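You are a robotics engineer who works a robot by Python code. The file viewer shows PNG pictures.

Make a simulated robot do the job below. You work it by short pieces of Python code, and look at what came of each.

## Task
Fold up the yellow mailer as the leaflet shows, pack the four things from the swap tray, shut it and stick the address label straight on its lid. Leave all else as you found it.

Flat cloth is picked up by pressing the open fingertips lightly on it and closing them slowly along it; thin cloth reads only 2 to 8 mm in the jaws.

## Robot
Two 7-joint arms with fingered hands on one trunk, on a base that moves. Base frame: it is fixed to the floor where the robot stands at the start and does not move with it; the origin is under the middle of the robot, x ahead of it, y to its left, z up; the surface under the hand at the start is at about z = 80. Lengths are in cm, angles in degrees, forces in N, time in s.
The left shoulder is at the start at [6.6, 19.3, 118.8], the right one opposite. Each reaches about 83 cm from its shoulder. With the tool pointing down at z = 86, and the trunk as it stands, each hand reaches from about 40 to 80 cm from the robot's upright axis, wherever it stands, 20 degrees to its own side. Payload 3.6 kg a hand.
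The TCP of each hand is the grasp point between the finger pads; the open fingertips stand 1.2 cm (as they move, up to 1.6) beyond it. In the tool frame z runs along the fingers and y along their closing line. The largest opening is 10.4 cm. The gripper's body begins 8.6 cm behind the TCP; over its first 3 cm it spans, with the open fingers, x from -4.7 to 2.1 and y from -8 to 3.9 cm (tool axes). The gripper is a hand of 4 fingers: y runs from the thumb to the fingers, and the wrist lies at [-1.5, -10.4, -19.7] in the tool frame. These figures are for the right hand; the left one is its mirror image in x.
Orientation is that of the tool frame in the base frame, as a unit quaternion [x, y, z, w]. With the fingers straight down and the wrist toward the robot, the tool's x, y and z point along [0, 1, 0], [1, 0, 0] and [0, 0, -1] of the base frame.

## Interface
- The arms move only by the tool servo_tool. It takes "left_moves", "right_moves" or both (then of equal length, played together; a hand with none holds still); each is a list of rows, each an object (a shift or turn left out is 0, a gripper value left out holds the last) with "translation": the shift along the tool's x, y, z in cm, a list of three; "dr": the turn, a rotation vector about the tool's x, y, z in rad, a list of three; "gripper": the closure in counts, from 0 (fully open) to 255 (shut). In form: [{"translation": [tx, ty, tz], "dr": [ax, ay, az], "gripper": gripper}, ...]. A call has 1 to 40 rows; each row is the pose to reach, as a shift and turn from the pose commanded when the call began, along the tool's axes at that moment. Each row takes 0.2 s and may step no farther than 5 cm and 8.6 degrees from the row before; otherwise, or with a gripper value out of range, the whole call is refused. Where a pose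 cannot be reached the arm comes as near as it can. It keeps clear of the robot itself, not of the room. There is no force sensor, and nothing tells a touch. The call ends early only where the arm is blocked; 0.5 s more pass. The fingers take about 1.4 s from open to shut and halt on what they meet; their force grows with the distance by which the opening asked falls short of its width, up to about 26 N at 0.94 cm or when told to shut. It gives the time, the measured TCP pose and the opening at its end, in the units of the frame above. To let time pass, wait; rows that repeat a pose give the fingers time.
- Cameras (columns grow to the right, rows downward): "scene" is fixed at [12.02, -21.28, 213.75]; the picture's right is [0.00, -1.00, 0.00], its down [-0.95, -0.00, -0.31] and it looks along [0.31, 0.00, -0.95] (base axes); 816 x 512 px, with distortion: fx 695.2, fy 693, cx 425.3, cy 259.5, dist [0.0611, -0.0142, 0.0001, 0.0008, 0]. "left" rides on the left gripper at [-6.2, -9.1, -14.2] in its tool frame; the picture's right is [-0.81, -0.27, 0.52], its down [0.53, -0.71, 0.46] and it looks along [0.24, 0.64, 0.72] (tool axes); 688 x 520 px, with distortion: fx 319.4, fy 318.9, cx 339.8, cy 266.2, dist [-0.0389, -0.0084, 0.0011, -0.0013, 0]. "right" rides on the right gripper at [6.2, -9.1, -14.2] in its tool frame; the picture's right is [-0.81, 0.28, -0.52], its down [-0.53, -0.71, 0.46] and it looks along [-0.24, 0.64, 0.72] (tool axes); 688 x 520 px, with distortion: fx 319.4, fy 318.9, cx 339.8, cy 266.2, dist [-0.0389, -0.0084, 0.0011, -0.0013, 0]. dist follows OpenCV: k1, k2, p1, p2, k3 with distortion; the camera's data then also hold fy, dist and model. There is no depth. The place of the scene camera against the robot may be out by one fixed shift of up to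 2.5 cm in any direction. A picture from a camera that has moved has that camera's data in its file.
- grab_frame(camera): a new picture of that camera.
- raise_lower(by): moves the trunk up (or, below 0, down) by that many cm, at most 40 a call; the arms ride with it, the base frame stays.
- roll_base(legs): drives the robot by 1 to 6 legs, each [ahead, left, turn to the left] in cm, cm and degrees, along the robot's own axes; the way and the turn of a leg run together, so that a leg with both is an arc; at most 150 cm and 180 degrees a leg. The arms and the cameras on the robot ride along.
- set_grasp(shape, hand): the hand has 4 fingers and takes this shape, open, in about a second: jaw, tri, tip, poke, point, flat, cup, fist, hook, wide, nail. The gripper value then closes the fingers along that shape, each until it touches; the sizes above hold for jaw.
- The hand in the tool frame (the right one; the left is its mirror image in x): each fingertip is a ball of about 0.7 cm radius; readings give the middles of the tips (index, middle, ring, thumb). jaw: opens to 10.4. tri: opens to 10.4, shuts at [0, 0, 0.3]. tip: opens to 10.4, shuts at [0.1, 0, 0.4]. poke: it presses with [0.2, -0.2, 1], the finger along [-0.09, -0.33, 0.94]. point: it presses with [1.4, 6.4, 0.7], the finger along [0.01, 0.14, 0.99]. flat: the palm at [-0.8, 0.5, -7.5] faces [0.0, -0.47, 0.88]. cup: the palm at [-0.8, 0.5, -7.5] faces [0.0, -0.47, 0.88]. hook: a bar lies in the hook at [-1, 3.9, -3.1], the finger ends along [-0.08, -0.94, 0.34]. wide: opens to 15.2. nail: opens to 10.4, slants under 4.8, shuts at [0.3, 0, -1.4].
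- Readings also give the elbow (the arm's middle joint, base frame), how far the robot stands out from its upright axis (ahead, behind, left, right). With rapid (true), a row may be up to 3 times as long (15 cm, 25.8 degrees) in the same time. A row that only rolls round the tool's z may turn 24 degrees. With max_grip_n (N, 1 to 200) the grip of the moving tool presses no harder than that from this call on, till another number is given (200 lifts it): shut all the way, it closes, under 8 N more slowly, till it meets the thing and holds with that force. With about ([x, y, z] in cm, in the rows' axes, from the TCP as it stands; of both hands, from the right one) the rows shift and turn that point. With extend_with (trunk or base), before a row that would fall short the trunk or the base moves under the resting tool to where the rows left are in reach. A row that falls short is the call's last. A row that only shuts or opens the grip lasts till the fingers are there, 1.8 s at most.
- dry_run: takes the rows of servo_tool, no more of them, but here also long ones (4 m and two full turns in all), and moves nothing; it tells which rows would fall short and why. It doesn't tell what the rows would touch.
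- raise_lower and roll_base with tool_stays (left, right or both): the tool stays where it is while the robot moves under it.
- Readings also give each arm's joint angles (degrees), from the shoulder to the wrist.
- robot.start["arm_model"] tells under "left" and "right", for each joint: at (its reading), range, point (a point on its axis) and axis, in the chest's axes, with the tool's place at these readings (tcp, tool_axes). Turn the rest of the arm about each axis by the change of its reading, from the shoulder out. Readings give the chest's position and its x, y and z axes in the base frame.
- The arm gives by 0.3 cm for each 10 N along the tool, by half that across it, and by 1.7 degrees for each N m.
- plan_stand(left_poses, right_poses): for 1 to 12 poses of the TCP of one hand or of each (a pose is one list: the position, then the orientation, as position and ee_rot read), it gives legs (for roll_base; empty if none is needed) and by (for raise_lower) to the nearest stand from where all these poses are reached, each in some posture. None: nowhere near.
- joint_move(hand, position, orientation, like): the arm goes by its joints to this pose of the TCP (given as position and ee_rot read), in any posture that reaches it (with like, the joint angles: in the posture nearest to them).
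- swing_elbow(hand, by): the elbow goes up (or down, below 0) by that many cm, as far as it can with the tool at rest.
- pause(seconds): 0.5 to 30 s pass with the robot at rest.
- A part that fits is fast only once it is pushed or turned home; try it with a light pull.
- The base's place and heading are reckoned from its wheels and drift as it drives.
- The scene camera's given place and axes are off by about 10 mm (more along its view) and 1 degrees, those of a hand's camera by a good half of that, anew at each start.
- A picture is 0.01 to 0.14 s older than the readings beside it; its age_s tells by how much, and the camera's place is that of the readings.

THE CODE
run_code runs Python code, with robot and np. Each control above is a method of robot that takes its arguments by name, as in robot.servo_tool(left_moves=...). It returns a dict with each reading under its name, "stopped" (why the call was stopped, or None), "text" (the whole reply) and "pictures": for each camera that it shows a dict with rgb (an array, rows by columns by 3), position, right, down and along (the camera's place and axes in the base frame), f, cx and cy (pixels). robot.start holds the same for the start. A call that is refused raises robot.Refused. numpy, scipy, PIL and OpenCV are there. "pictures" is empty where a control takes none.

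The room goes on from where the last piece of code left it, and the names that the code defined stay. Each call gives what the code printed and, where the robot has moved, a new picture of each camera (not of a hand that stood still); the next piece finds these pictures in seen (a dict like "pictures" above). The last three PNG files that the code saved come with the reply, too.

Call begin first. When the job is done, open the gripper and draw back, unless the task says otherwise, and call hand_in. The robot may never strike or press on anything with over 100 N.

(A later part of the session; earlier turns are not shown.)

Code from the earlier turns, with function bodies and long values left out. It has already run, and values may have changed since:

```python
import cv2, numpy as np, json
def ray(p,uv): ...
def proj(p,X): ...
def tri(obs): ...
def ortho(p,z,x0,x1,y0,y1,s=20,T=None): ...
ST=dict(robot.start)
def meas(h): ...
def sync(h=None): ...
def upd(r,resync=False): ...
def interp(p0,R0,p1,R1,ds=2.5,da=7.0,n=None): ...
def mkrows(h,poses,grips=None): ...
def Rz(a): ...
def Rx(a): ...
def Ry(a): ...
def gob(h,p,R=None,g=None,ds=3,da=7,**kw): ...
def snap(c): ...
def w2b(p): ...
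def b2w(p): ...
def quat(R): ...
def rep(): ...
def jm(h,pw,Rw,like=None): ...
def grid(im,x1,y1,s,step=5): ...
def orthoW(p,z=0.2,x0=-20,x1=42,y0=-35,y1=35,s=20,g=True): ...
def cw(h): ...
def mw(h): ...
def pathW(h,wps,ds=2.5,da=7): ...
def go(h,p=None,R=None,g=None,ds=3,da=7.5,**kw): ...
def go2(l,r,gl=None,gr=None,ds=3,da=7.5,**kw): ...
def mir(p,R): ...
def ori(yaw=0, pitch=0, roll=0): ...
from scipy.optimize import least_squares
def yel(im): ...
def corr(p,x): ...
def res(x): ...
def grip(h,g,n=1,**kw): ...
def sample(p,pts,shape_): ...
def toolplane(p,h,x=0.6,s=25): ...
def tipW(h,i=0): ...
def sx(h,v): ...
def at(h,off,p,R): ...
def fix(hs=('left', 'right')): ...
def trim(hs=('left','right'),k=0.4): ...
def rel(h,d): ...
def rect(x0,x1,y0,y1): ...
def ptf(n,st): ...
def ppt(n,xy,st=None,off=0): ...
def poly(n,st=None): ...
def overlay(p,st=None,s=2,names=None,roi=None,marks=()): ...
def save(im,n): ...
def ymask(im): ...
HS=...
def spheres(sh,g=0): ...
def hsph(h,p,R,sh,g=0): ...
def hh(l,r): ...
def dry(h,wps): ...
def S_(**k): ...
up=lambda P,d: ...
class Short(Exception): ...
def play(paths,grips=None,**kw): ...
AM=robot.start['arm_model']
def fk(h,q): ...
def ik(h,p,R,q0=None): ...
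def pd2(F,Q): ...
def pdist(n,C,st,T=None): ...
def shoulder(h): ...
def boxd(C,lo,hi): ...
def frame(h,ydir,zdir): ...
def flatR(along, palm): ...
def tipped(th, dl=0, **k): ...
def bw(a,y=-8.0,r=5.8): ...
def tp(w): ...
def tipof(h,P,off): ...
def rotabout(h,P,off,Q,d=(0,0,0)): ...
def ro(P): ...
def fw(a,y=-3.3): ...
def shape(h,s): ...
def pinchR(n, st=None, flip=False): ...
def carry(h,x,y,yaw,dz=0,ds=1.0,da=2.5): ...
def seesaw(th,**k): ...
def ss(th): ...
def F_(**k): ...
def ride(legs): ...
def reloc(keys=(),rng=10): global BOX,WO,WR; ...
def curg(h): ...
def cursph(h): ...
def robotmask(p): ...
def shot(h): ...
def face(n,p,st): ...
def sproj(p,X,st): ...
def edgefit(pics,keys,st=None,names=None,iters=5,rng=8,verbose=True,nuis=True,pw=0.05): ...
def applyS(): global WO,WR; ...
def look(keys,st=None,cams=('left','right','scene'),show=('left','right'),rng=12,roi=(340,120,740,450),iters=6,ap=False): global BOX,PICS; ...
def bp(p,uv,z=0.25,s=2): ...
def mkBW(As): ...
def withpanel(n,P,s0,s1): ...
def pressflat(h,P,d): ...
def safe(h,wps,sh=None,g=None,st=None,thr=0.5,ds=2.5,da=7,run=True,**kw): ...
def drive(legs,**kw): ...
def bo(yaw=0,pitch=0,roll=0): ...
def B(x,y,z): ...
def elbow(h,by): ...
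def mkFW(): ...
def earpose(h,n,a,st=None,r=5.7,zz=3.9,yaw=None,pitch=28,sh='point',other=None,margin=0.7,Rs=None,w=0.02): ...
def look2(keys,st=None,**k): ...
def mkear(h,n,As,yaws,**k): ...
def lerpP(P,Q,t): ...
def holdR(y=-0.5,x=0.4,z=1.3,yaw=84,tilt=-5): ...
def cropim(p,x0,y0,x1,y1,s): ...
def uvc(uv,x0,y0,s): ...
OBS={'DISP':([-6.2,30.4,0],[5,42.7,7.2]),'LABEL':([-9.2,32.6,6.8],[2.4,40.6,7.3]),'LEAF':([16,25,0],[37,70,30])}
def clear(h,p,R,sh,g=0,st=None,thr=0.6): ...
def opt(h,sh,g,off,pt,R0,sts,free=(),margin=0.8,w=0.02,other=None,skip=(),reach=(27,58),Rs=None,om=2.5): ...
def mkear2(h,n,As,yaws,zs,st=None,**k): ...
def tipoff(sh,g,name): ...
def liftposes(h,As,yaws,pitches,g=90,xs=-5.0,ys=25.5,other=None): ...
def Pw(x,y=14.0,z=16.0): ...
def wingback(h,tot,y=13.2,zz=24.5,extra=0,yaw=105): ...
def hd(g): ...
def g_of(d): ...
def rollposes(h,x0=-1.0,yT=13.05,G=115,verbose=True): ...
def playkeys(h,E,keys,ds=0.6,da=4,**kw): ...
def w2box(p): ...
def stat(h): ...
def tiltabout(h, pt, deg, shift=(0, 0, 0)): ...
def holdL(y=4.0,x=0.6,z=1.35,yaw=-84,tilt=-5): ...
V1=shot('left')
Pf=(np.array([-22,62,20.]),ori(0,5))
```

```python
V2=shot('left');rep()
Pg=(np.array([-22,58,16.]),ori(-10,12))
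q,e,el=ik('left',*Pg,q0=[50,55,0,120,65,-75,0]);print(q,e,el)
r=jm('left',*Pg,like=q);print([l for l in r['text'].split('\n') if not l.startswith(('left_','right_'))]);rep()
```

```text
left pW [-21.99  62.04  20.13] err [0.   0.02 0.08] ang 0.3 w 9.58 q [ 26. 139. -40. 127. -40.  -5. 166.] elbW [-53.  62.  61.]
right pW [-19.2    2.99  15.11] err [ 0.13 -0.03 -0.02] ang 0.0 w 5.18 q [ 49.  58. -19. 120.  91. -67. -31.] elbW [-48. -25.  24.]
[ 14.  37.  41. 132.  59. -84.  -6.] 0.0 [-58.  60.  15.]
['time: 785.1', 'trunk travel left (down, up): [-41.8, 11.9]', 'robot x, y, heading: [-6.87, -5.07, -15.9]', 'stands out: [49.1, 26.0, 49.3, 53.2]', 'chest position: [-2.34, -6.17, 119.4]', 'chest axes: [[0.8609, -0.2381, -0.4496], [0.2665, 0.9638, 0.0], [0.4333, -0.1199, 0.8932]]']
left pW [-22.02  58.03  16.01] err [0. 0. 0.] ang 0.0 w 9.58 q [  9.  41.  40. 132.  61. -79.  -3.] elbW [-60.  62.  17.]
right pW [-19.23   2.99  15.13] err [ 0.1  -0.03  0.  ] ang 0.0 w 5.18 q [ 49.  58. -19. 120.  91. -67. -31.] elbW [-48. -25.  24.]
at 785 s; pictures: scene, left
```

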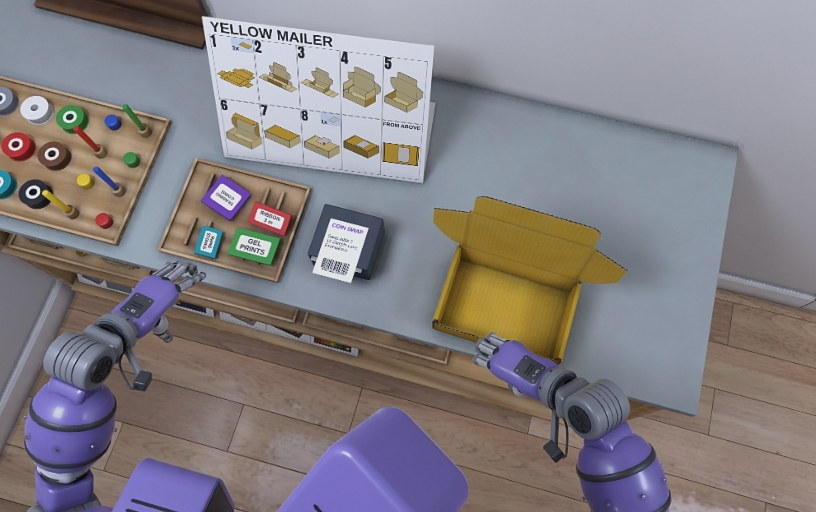

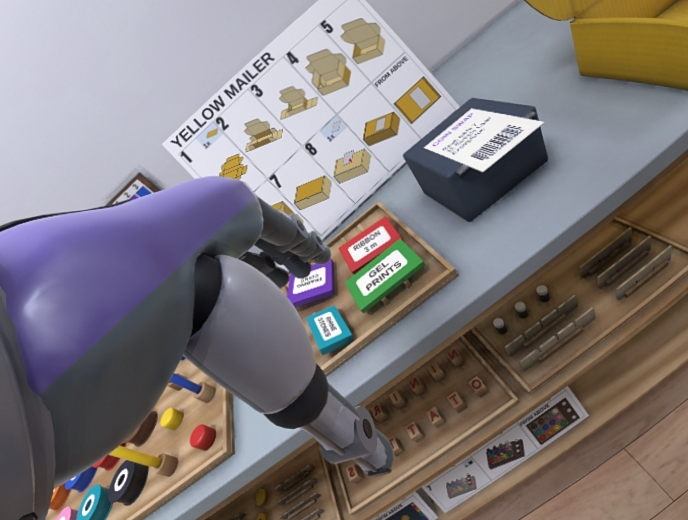

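```python
safe('left',[(np.array([-19,64,8.]),ori(-5,28))]);V3=shot('left')
safe('left',[(np.array([-10,68,13.]),ori(-10,-5)),(np.array([-2,68,13.]),ori(15,-12))]);V4=shot('left')
rep()
save(cv2.resize(V3['rgb'],None,fx=2,fy=2,interpolation=cv2.INTER_CUBIC),'a');save(cv2.resize(V4['rgb'],None,fx=2,fy=2,interpolation=cv2.INTER_CUBIC),'b')
```

```text
left pW [-1.8  67.92 13.25] err [ 0.12 -0.05  0.15] ang 0.1 w 9.58 q [ 79.  43. -14.  60.  38. -86.   4.] elbW [-35.  61.  27.]
right pW [-19.25   3.    15.15] err [ 0.08 -0.01  0.02] ang 0.0 w 5.18 q [ 49.  58. -19. 120.  91. -67. -31.] elbW [-48. -25.  24.]
at 793 s; pictures: scene, left, a.png, b.png
```

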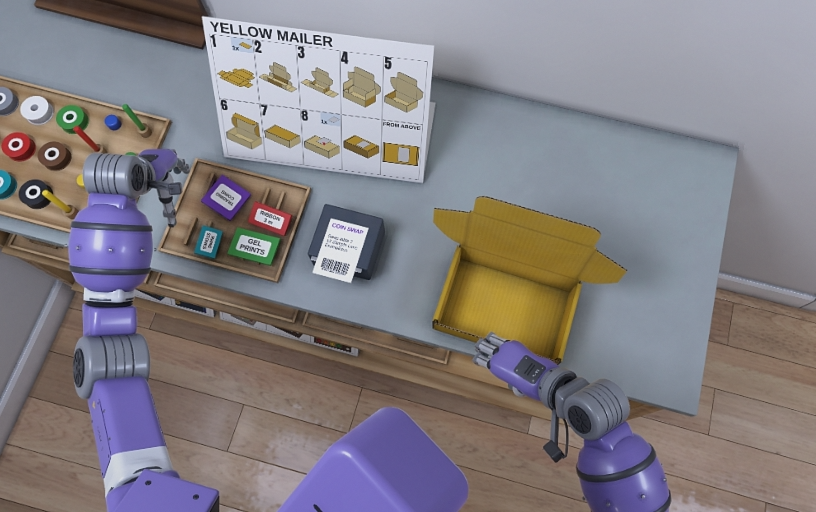

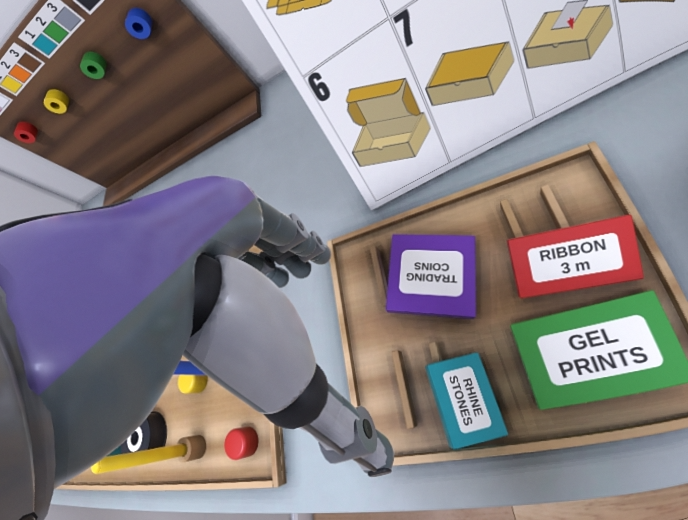

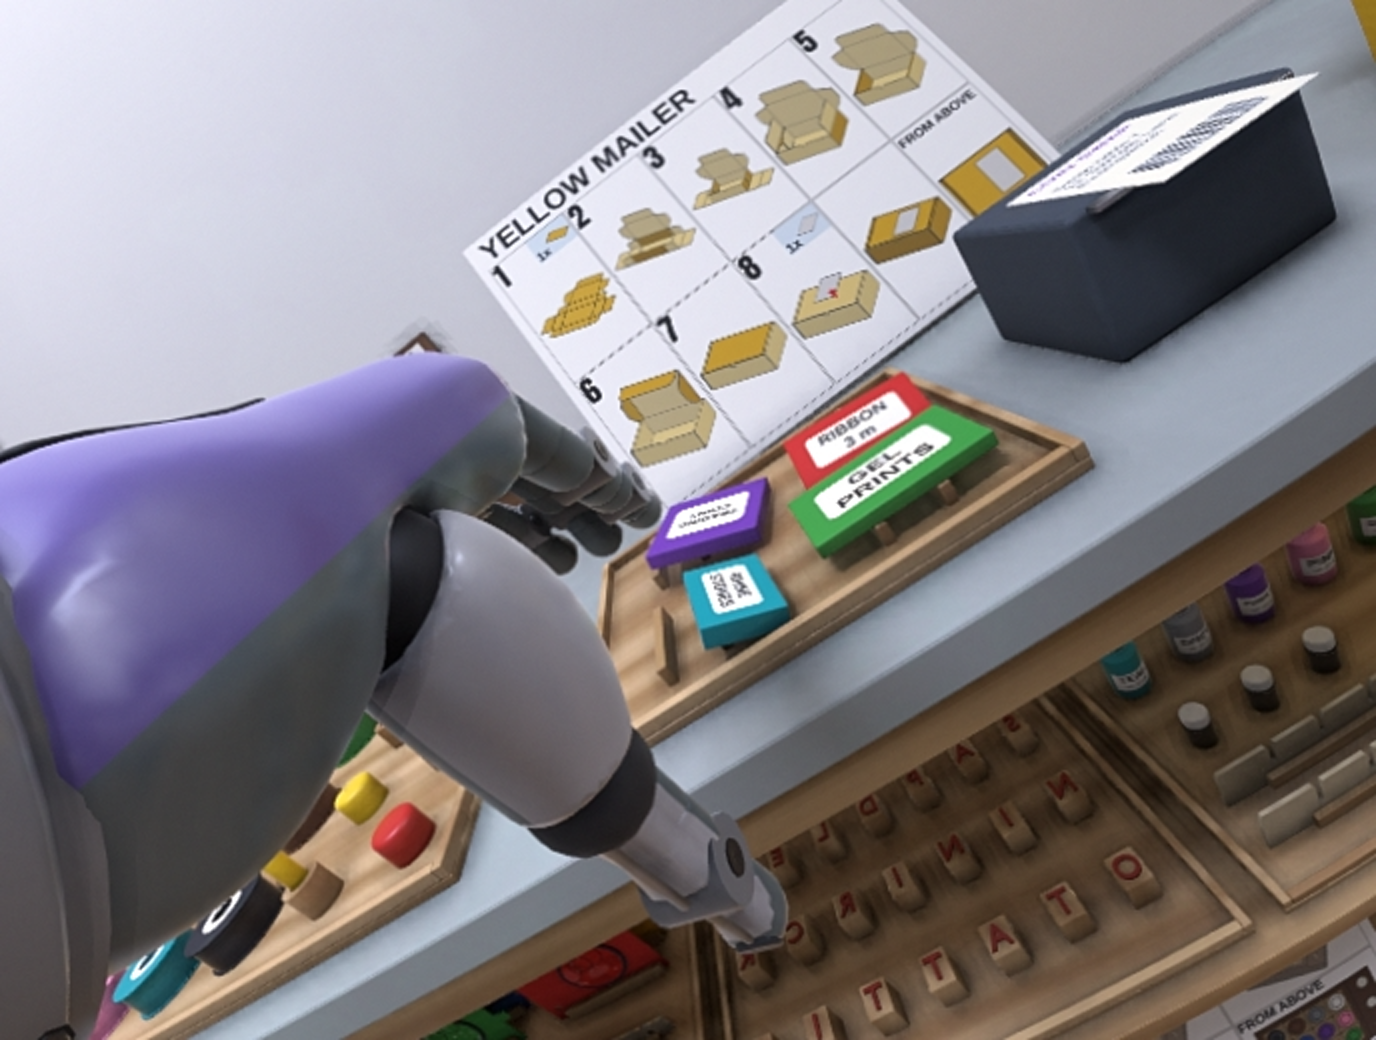

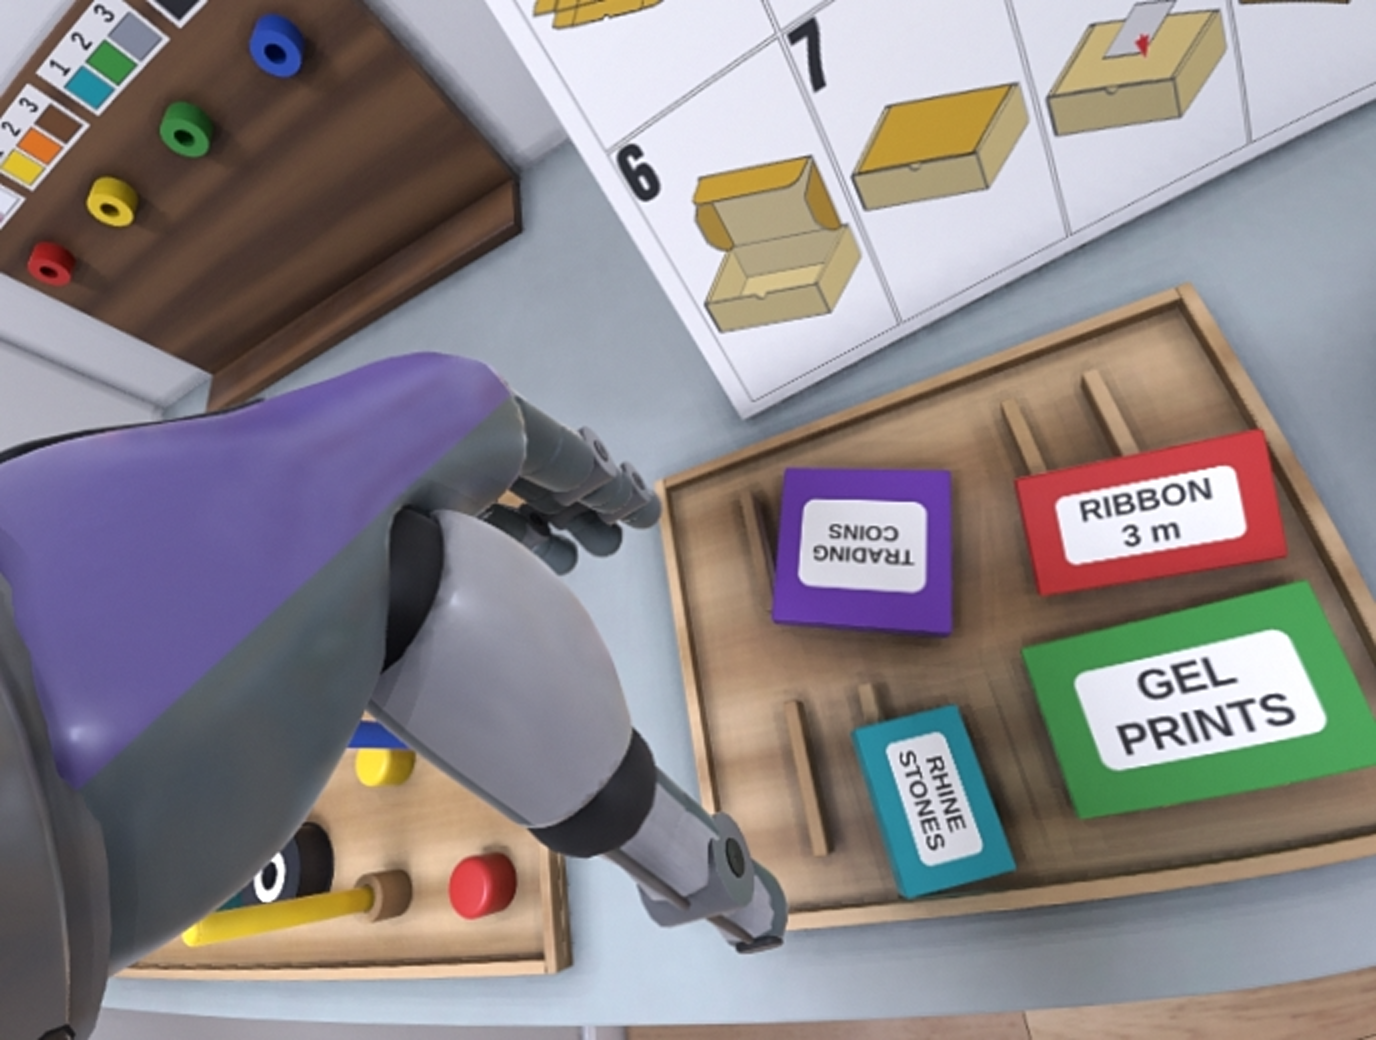

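```python
p0=robot.start['pictures']['scene'];ps=shot('scene')
save(np.hstack([cropim(p0,145,145,325,295,4),cropim(ps,145,145,325,295,4)]),'a')
def cmask(p,name):
    hsv=cv2.cvtColor(p['rgb'],cv2.COLOR_RGB2HSV).astype(int);H,S,V=hsv[...,0],hsv[...,1],hsv[...,2]
    return {'purple':(H>120)&(H<142)&(S>130),'red':((H>172)|(H<3))&(S>125)&(V>50),'green':(H>55)&(H<75)&(S>95),'teal':(H>86)&(H<100)&(S>130)}[name]
def hullof(p,name,c):
    m=cmask(p,name).astype('u1');m=cv2.morphologyEx(m,cv2.MORPH_OPEN,np.ones((2,2),'u1'),anchor=(0,0)) if False else m
    n,lab,st,cen=cv2.connectedComponentsWithStats(cv2.morphologyEx(m,cv2.MORPH_CLOSE,np.ones((3,3),'u1')))
    uv=proj(p,w2b(np.array([c])))[0];d=np.linalg.norm(cen-uv,axis=1)+1e3*(st[:,4]<60);d[0]=1e9;i=np.argmin(d)
    ys,xs=np.nonzero(lab==i);return cv2.convexHull(np.c_[xs,ys].astype('f4'))[:,0]
DIRS=np.array([[np.cos(a),np.sin(a)] for a in np.radians(np.arange(0,360,10))])
def cub(v):
    R=Rz(v[3])@Ry(v[4])@Rx(v[5]);return np.array([[a,b,c] for a in(-.5,.5) for b in(-.5,.5) for c in(-.5,.5)])*v[6:9]@R.T+v[:3],R
def fitcub(name,v0,views,fix=()):
    v0=np.array(v0,float);Hs=[(hullof(p,name,v0[:3])@DIRS.T).max(0)+0.4 for p in views]
    fr=[i for i in range(9) if i not in fix]
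    def f(x):
        v=v0.copy();v[fr]=x[:len(fr)];C=w2b(cub(v)[0]);o=[];sh=x[len(fr):].reshape(-1,2)
        for p,hh_,s in zip(views,Hs,sh): o.append(((proj(p,C)+s)@DIRS.T).max(0)-hh_)
        return np.r_[np.concatenate(o),sh.ravel()*1.5]
    s=least_squares(f,np.r_[v0[fr],np.zeros(2*len(views))],loss='soft_l1',f_scale=1.0);v=v0.copy();v[fr]=s.x[:len(fr)]
    print(name,np.round(v,2),'rms',np.round(np.sqrt(np.mean(s.fun**2)),2),'shift',np.round(s.x[len(fr):],1));return v
def drawcub(im,p,v,s=2):
    uv=(proj(p,w2b(cub(v)[0]))+.5)*s-.5
    for i in range(8):
        for j in range(i):
            if bin(i^j).count('1')==1: cv2.line(im,tuple((uv[i]*16).astype(int)),tuple((uv[j]*16).astype(int)),(255,255,0),1,cv2.LINE_AA,4)
    return im
IT={}
IT['purple']=fitcub('purple',[2.5,64,2,-20,0,0,6.5,6.5,1.2],[V2,V3,V4,ps])
IT['red']=fitcub('red',[1,53.5,2,0,-10,0,4.5,8,1.2],[V1,V4,ps])
IT['green']=fitcub('green',[-5,54,2.5,0,0,0,6,9.5,1.2],[V1,V2,V3,ps])
IT['teal']=fitcub('teal',[-7,63.5,2,0,0,10,6,4.3,1.5],[V1,V2,V3,V4,ps])
for V,n in ((V3,'b'),(V4,'c')):
    im=cv2.resize(V['rgb'],None,fx=3,fy=3,interpolation=cv2.INTER_CUBIC)
    for v in IT.values(): drawcub(im,V,v,3)
    save(im[400:1400,850:] ,n)
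```

```text
purple [  3.29  63.42   2.12 -17.21   2.94  12.51   6.71   6.71   0.54] rms 0.58 shift [ 0.3  0.2  0.5  0.5 -0.6 -0.9 -0.5  3. ]
red [  1.28  53.58   2.22  -7.34 -21.35   3.27   4.31   7.8    0.68] rms 0.63 shift [-0.1 -0.3 -0.3  0.1  0.3  3.2]
green [-5.09 54.59  2.12 -0.61  0.76  0.24  5.51  8.71  0.61] rms 0.57 shift [-0.9 -0.6  0.4  0.3  0.2  0.1 -0.2  3.1]
teal [-6.46 63.64  2.08  3.36 -0.88 22.08  5.58  3.73  0.88] rms 0.7 shift [-0.5 -0.8  1.   0.6  0.4 -0.  -0.6 -0.1 -0.2  3.7]
at 795 s; pictures: a.png, b.png, c.png
```

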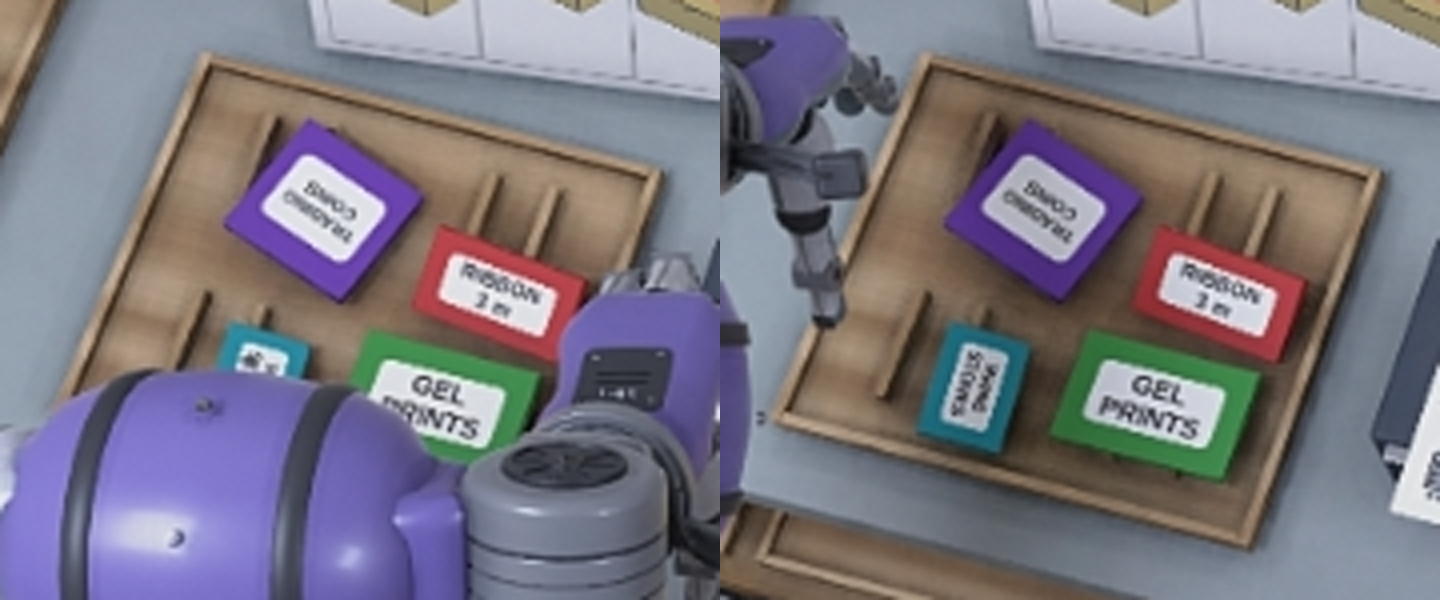

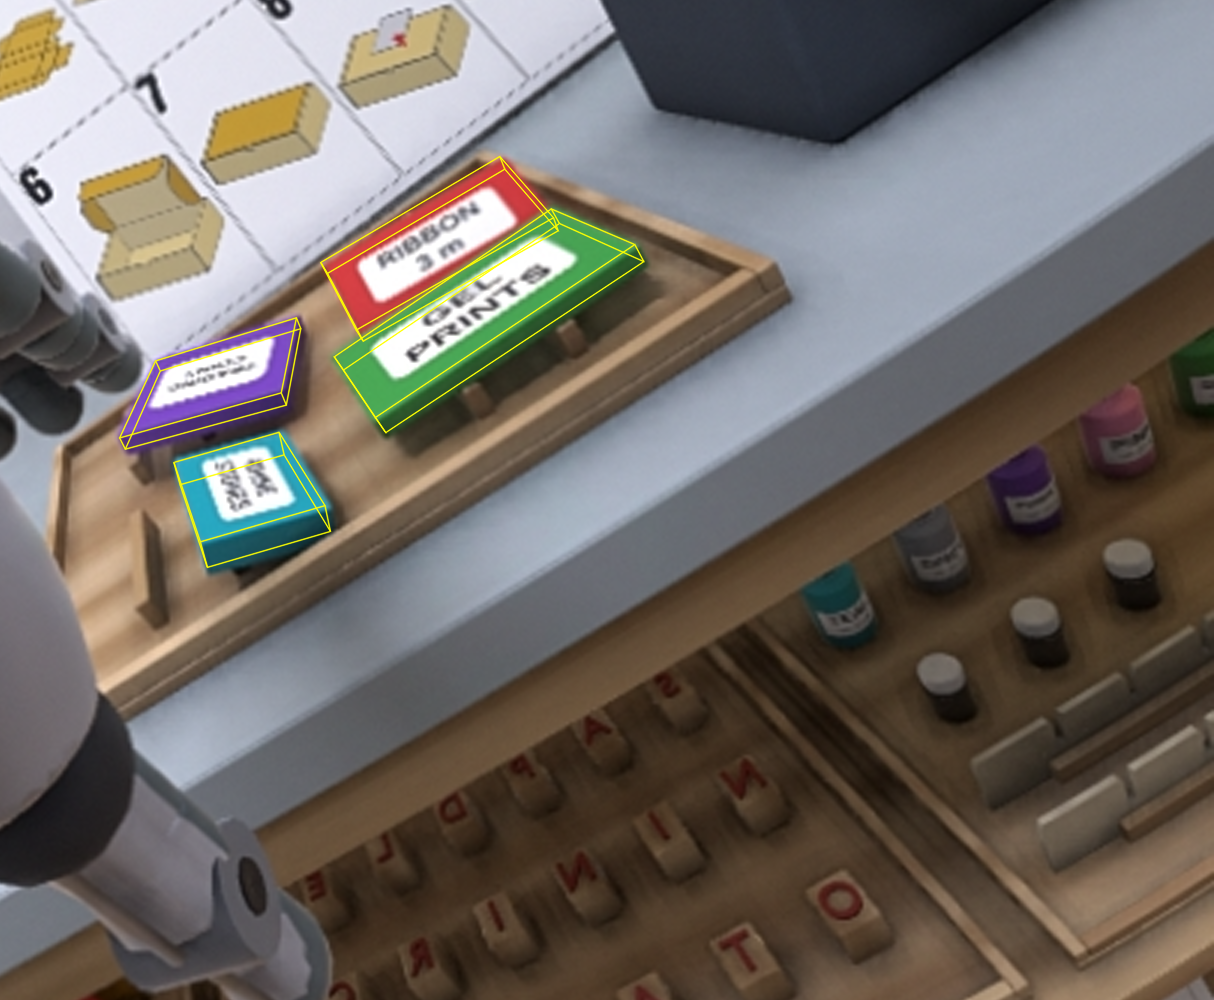

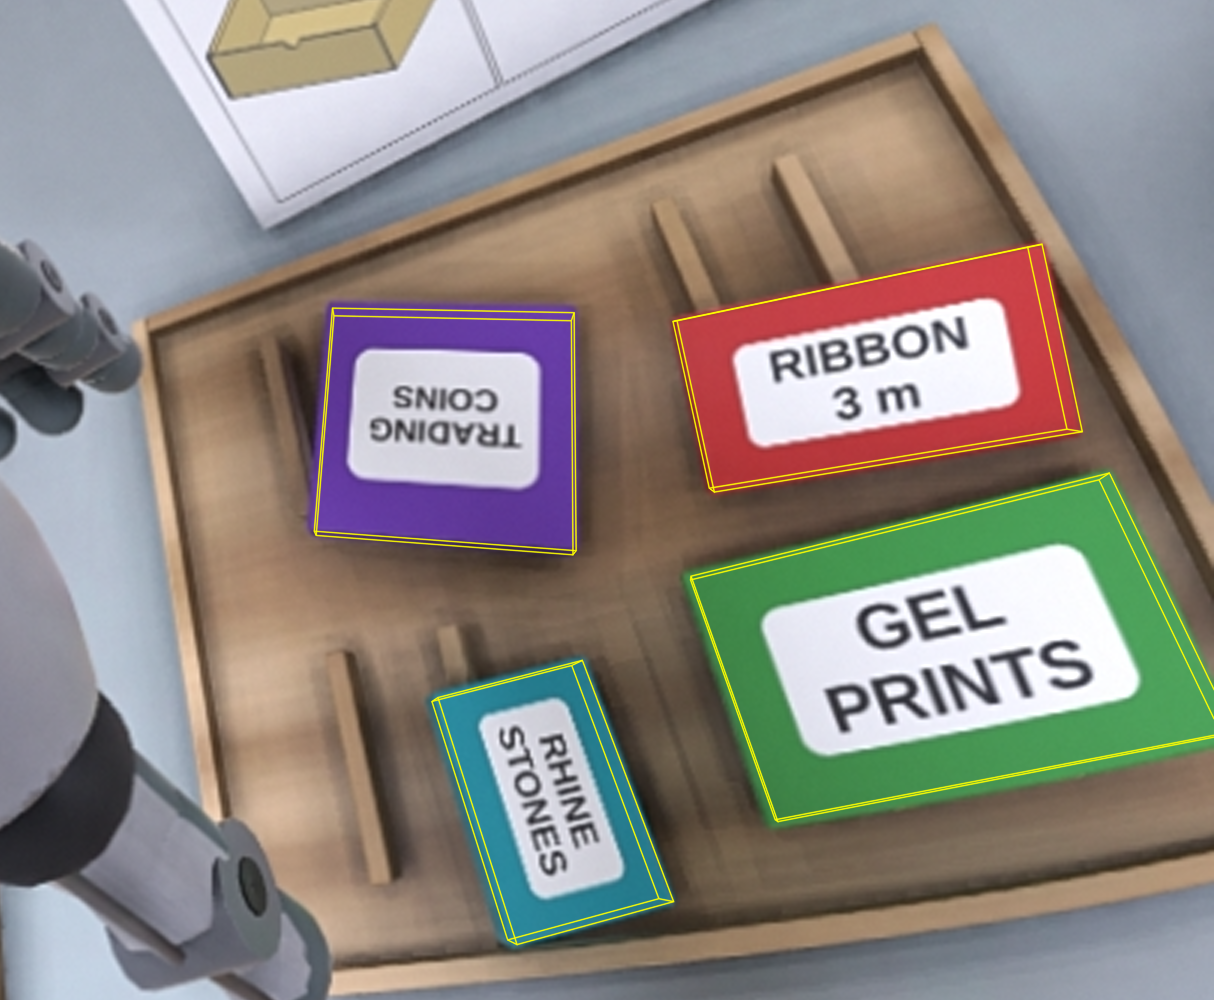

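```python
u2=lambda uv:(np.array(uv,float)+.5)/2-.5
for k,obs in {'BR':[(V4,(1188,284)),(V1,(817,203)),(V3,(893,368))],'FR':[(V1,(1133,403)),(V3,(1083,440))],'rail1 back':[(V4,(793,702)),(V1,(668,575)),(V3,(661,607))],'rail1 front':[(V4,(822,853)),(V1,(716,668)),(V3,(672,660))],
  'railR1':[(V4,(1008,403)),(V1,(737,320))],'railR2':[(V4,(1091,373)),(V1,(779,273))],'railT':[(V4,(866,686)),(V1,(706,533))]}.items():
    x,e=tri([(p,u2(uv)) for p,uv in obs]);print(k,b2w(x),e)
```

```text
BR [10.43 47.84  0.8 ] [0.08, 0.16, 0.15]
FR [-10.61  48.33   1.2 ] [0.05, 0.05]
rail1 back [-2.1  67.85  1.54] [0.19, 0.21, 0.07]
rail1 front [-7.73 67.96  1.7 ] [0.2, 0.27, 0.47]
railR1 [ 7.97 56.02  0.91] [0.03, 0.03]
railR2 [ 7.6  52.83  1.67] [0.06, 0.06]
railT [-2.09 64.88  1.77] [0.01, 0.01]
(p, z=0.2, x0=-20, x1=42, y0=-35, y1=35, s=20, g=True)
at 795 s; pictures: none, as the robot has not moved
```

```python
save(orthoW(V4,1.6,-13,12,45,75,40),'a');save(orthoW(V1,1.5,-13,12,45,75,40),'b')
for k in sorted(HS): print(k)
```

```text
('flat', 0)
('hook', 0)
('jaw', 0)
('jaw', 128)
('jaw', 255)
('nail', 0)
('nail', 150)
('nail', 255)
('point', 0)
('poke', 0)
('tip', 0)
('tip', 255)
('wide', 0)
at 795 s; pictures: a.png, b.png
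```

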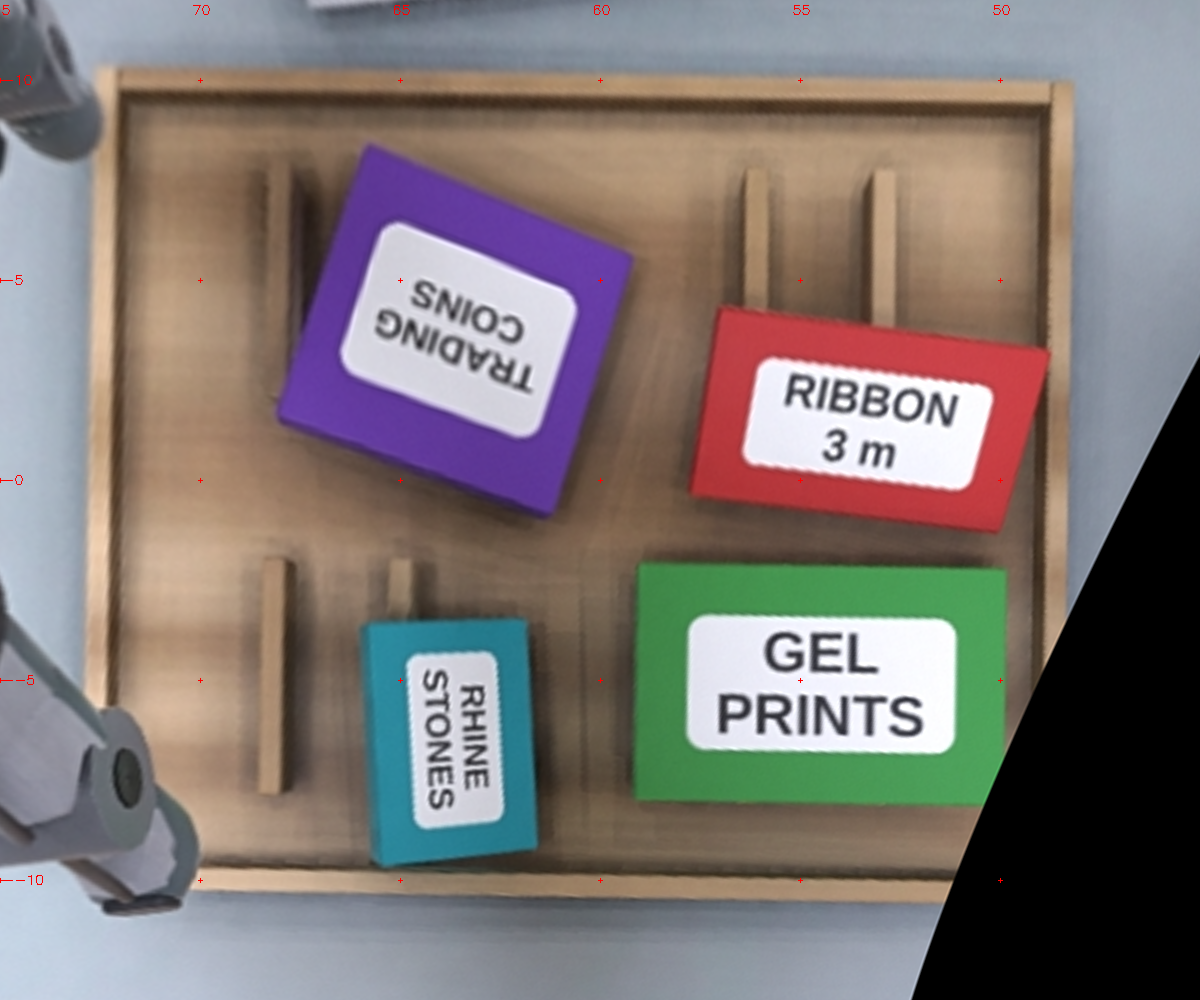

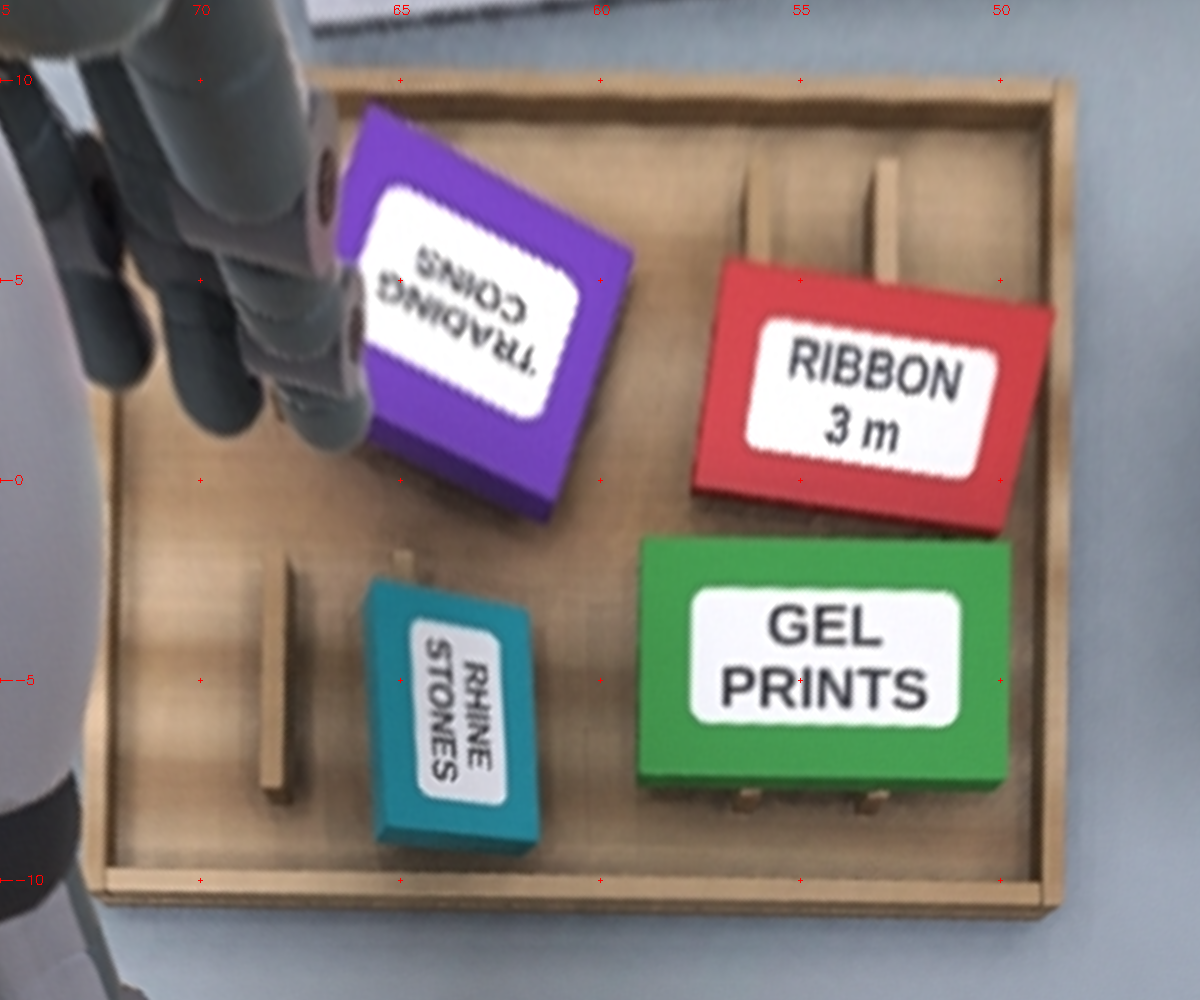

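```python
safe('left',[(np.array([-14,62,14.]),ori(0,0))])
safe('right',[(np.array([-25,-19,15.]),ori(62,12))])
drive([[10,0,0]]);sync('left');sync('right')
shape('left','tip')
for g in (0,50,90,130):
    grip('left',g);print(g,ST['left_gripper_width'],np.round(ST['left_fingertips'],2).tolist())
rep();print(HS['tip',0],HS['tip',255])
look(['x','y','yaw'],show=(),cams=('right','scene'))
```

```text
[] chestW [-47.52  20.76  39.31] heading -0.6
0 9.46 [[-0.07, 5.39, 0.47], [0.94, -0.36, -4.73], [2.51, -0.75, -5.6], [-0.09, -5.92, 0.11]]
50 8.13 [[0.01, 4.8, 0.43], [0.94, -0.43, -4.82], [2.42, -0.73, -5.57], [-0.01, -4.89, 0.27]]
90 6.62 [[-0.01, 3.97, 0.36], [0.89, -0.4, -4.75], [2.46, -0.73, -5.49], [0.06, -4.18, 0.25]]
130 4.96 [[-0.06, 3.15, 0.35], [0.89, -0.4, -4.75], [2.46, -0.73, -5.49], [-0.04, -3.26, 0.28]]
left pW [-4.4  62.43 13.92] err [-0.04  0.16  0.12] ang 0.1 w 4.96 q [ 32.  54.  15. 110.  53. -82.   9.] elbW [-41.  65.  21.]
right pW [-14.68 -19.14  15.11] err [-0.01 -0.    0.02] ang 0.1 w 5.18 q [  5.  66.  33. 100. 114. -81. -65.] elbW [-48. -27.  27.]
([(4.7, -3.4), (5.3, -1), (5.8, 0.17)], [(3.0, -2.9), (0.6, -3.0), (-0.4, -4.7)], [(0.3, -4.1, -4.9), (0, -5.3, -1.7), (0, -5.88, 0.14)]) ([(2.3, -3.2), (1.2, -0.9), (0.5, 0.43)], [(3.0, -2.9), (0.6, -3.0), (-0.4, -4.7)], [(0.3, -2.7, -4.8), (0, -1.7, -1.4), (0, -0.78, 0.4)])
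{'x': -4.75, 'y': 3.58, 'yaw': -3.29, 'sx': -0.22, 'sy': 0.12, 'syaw': 0.66} n 697 med 0.8
at 810 s; pictures: scene, right, left
```

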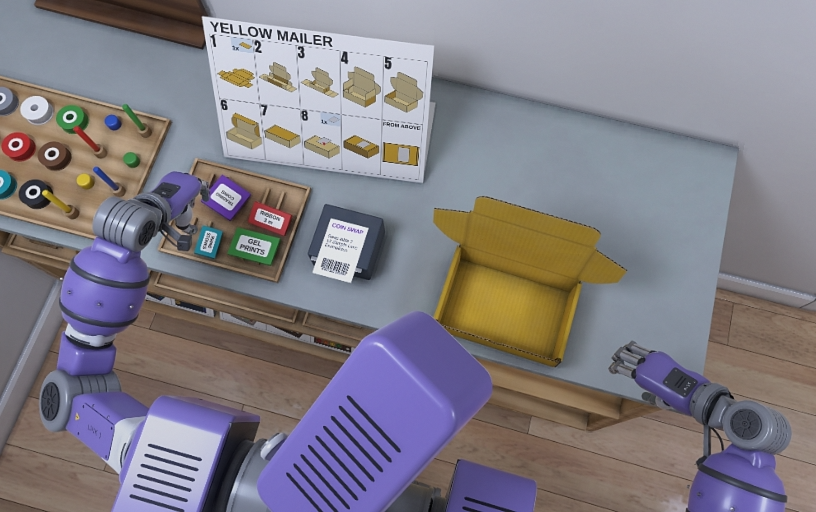

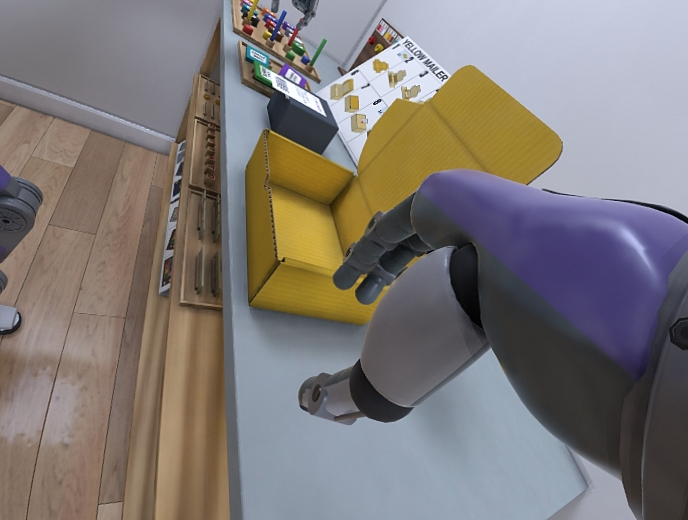

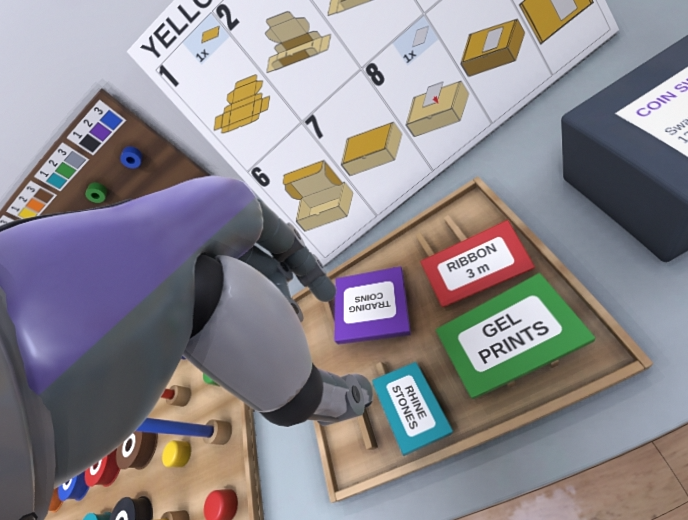

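```python
VA=shot('left')
safe('left',[(np.array([-14,66,9.]),ori(-5,20))]);VB=shot('left')
safe('left',[(np.array([-6,67,11.]),ori(5,-5)),(np.array([1,67,10.]),ori(5,-18))]);VC=shot('left')
old={k:v.copy() for k,v in IT.items()}
for k,th in (('purple',0.85),('red',0.8),('green',0.8),('teal',1.0)):
    v=IT[k].copy();v[8]=th
    IT[k]=fitcub(k,v,{'purple':[VA,VB,VC],'red':[VA,VC],'green':[VA,VB],'teal':[VA,VB,VC]}[k],fix=(8,) if k in('purple','teal') else (4,5,6,7,8))
for V,n in ((VB,'a'),(VC,'b')):
    im=cv2.resize(V['rgb'],None,fx=3,fy=3,interpolation=cv2.INTER_CUBIC)
    for v in IT.values(): drawcub(im,V,v,3)
    save(im[400:1560,850:] ,n)
```

```text
purple [  3.39  63.45   2.25 -16.5    5.42  12.77   6.69   6.67   0.85] rms 0.54 shift [-0.7 -1.3  1.6  1.1  0.   0.5]
red [  1.43  53.66   2.22  -7.16 -21.35   3.27   4.31   7.8    0.8 ] rms 0.57 shift [-0.4 -1.   0.5  0.9]
green [-4.87 54.67  2.23 -0.62  0.76  0.24  5.51  8.71  0.8 ] rms 0.6 shift [-0.5 -0.1  1.7  0.8]
teal [-6.38 63.64  2.15  2.94 -1.01 23.92  5.54  3.74  1.  ] rms 0.65 shift [-1.  -2.   1.4  0.5  0.1  0.5]
at 814 s; pictures: scene, left, a.png, b.png
```

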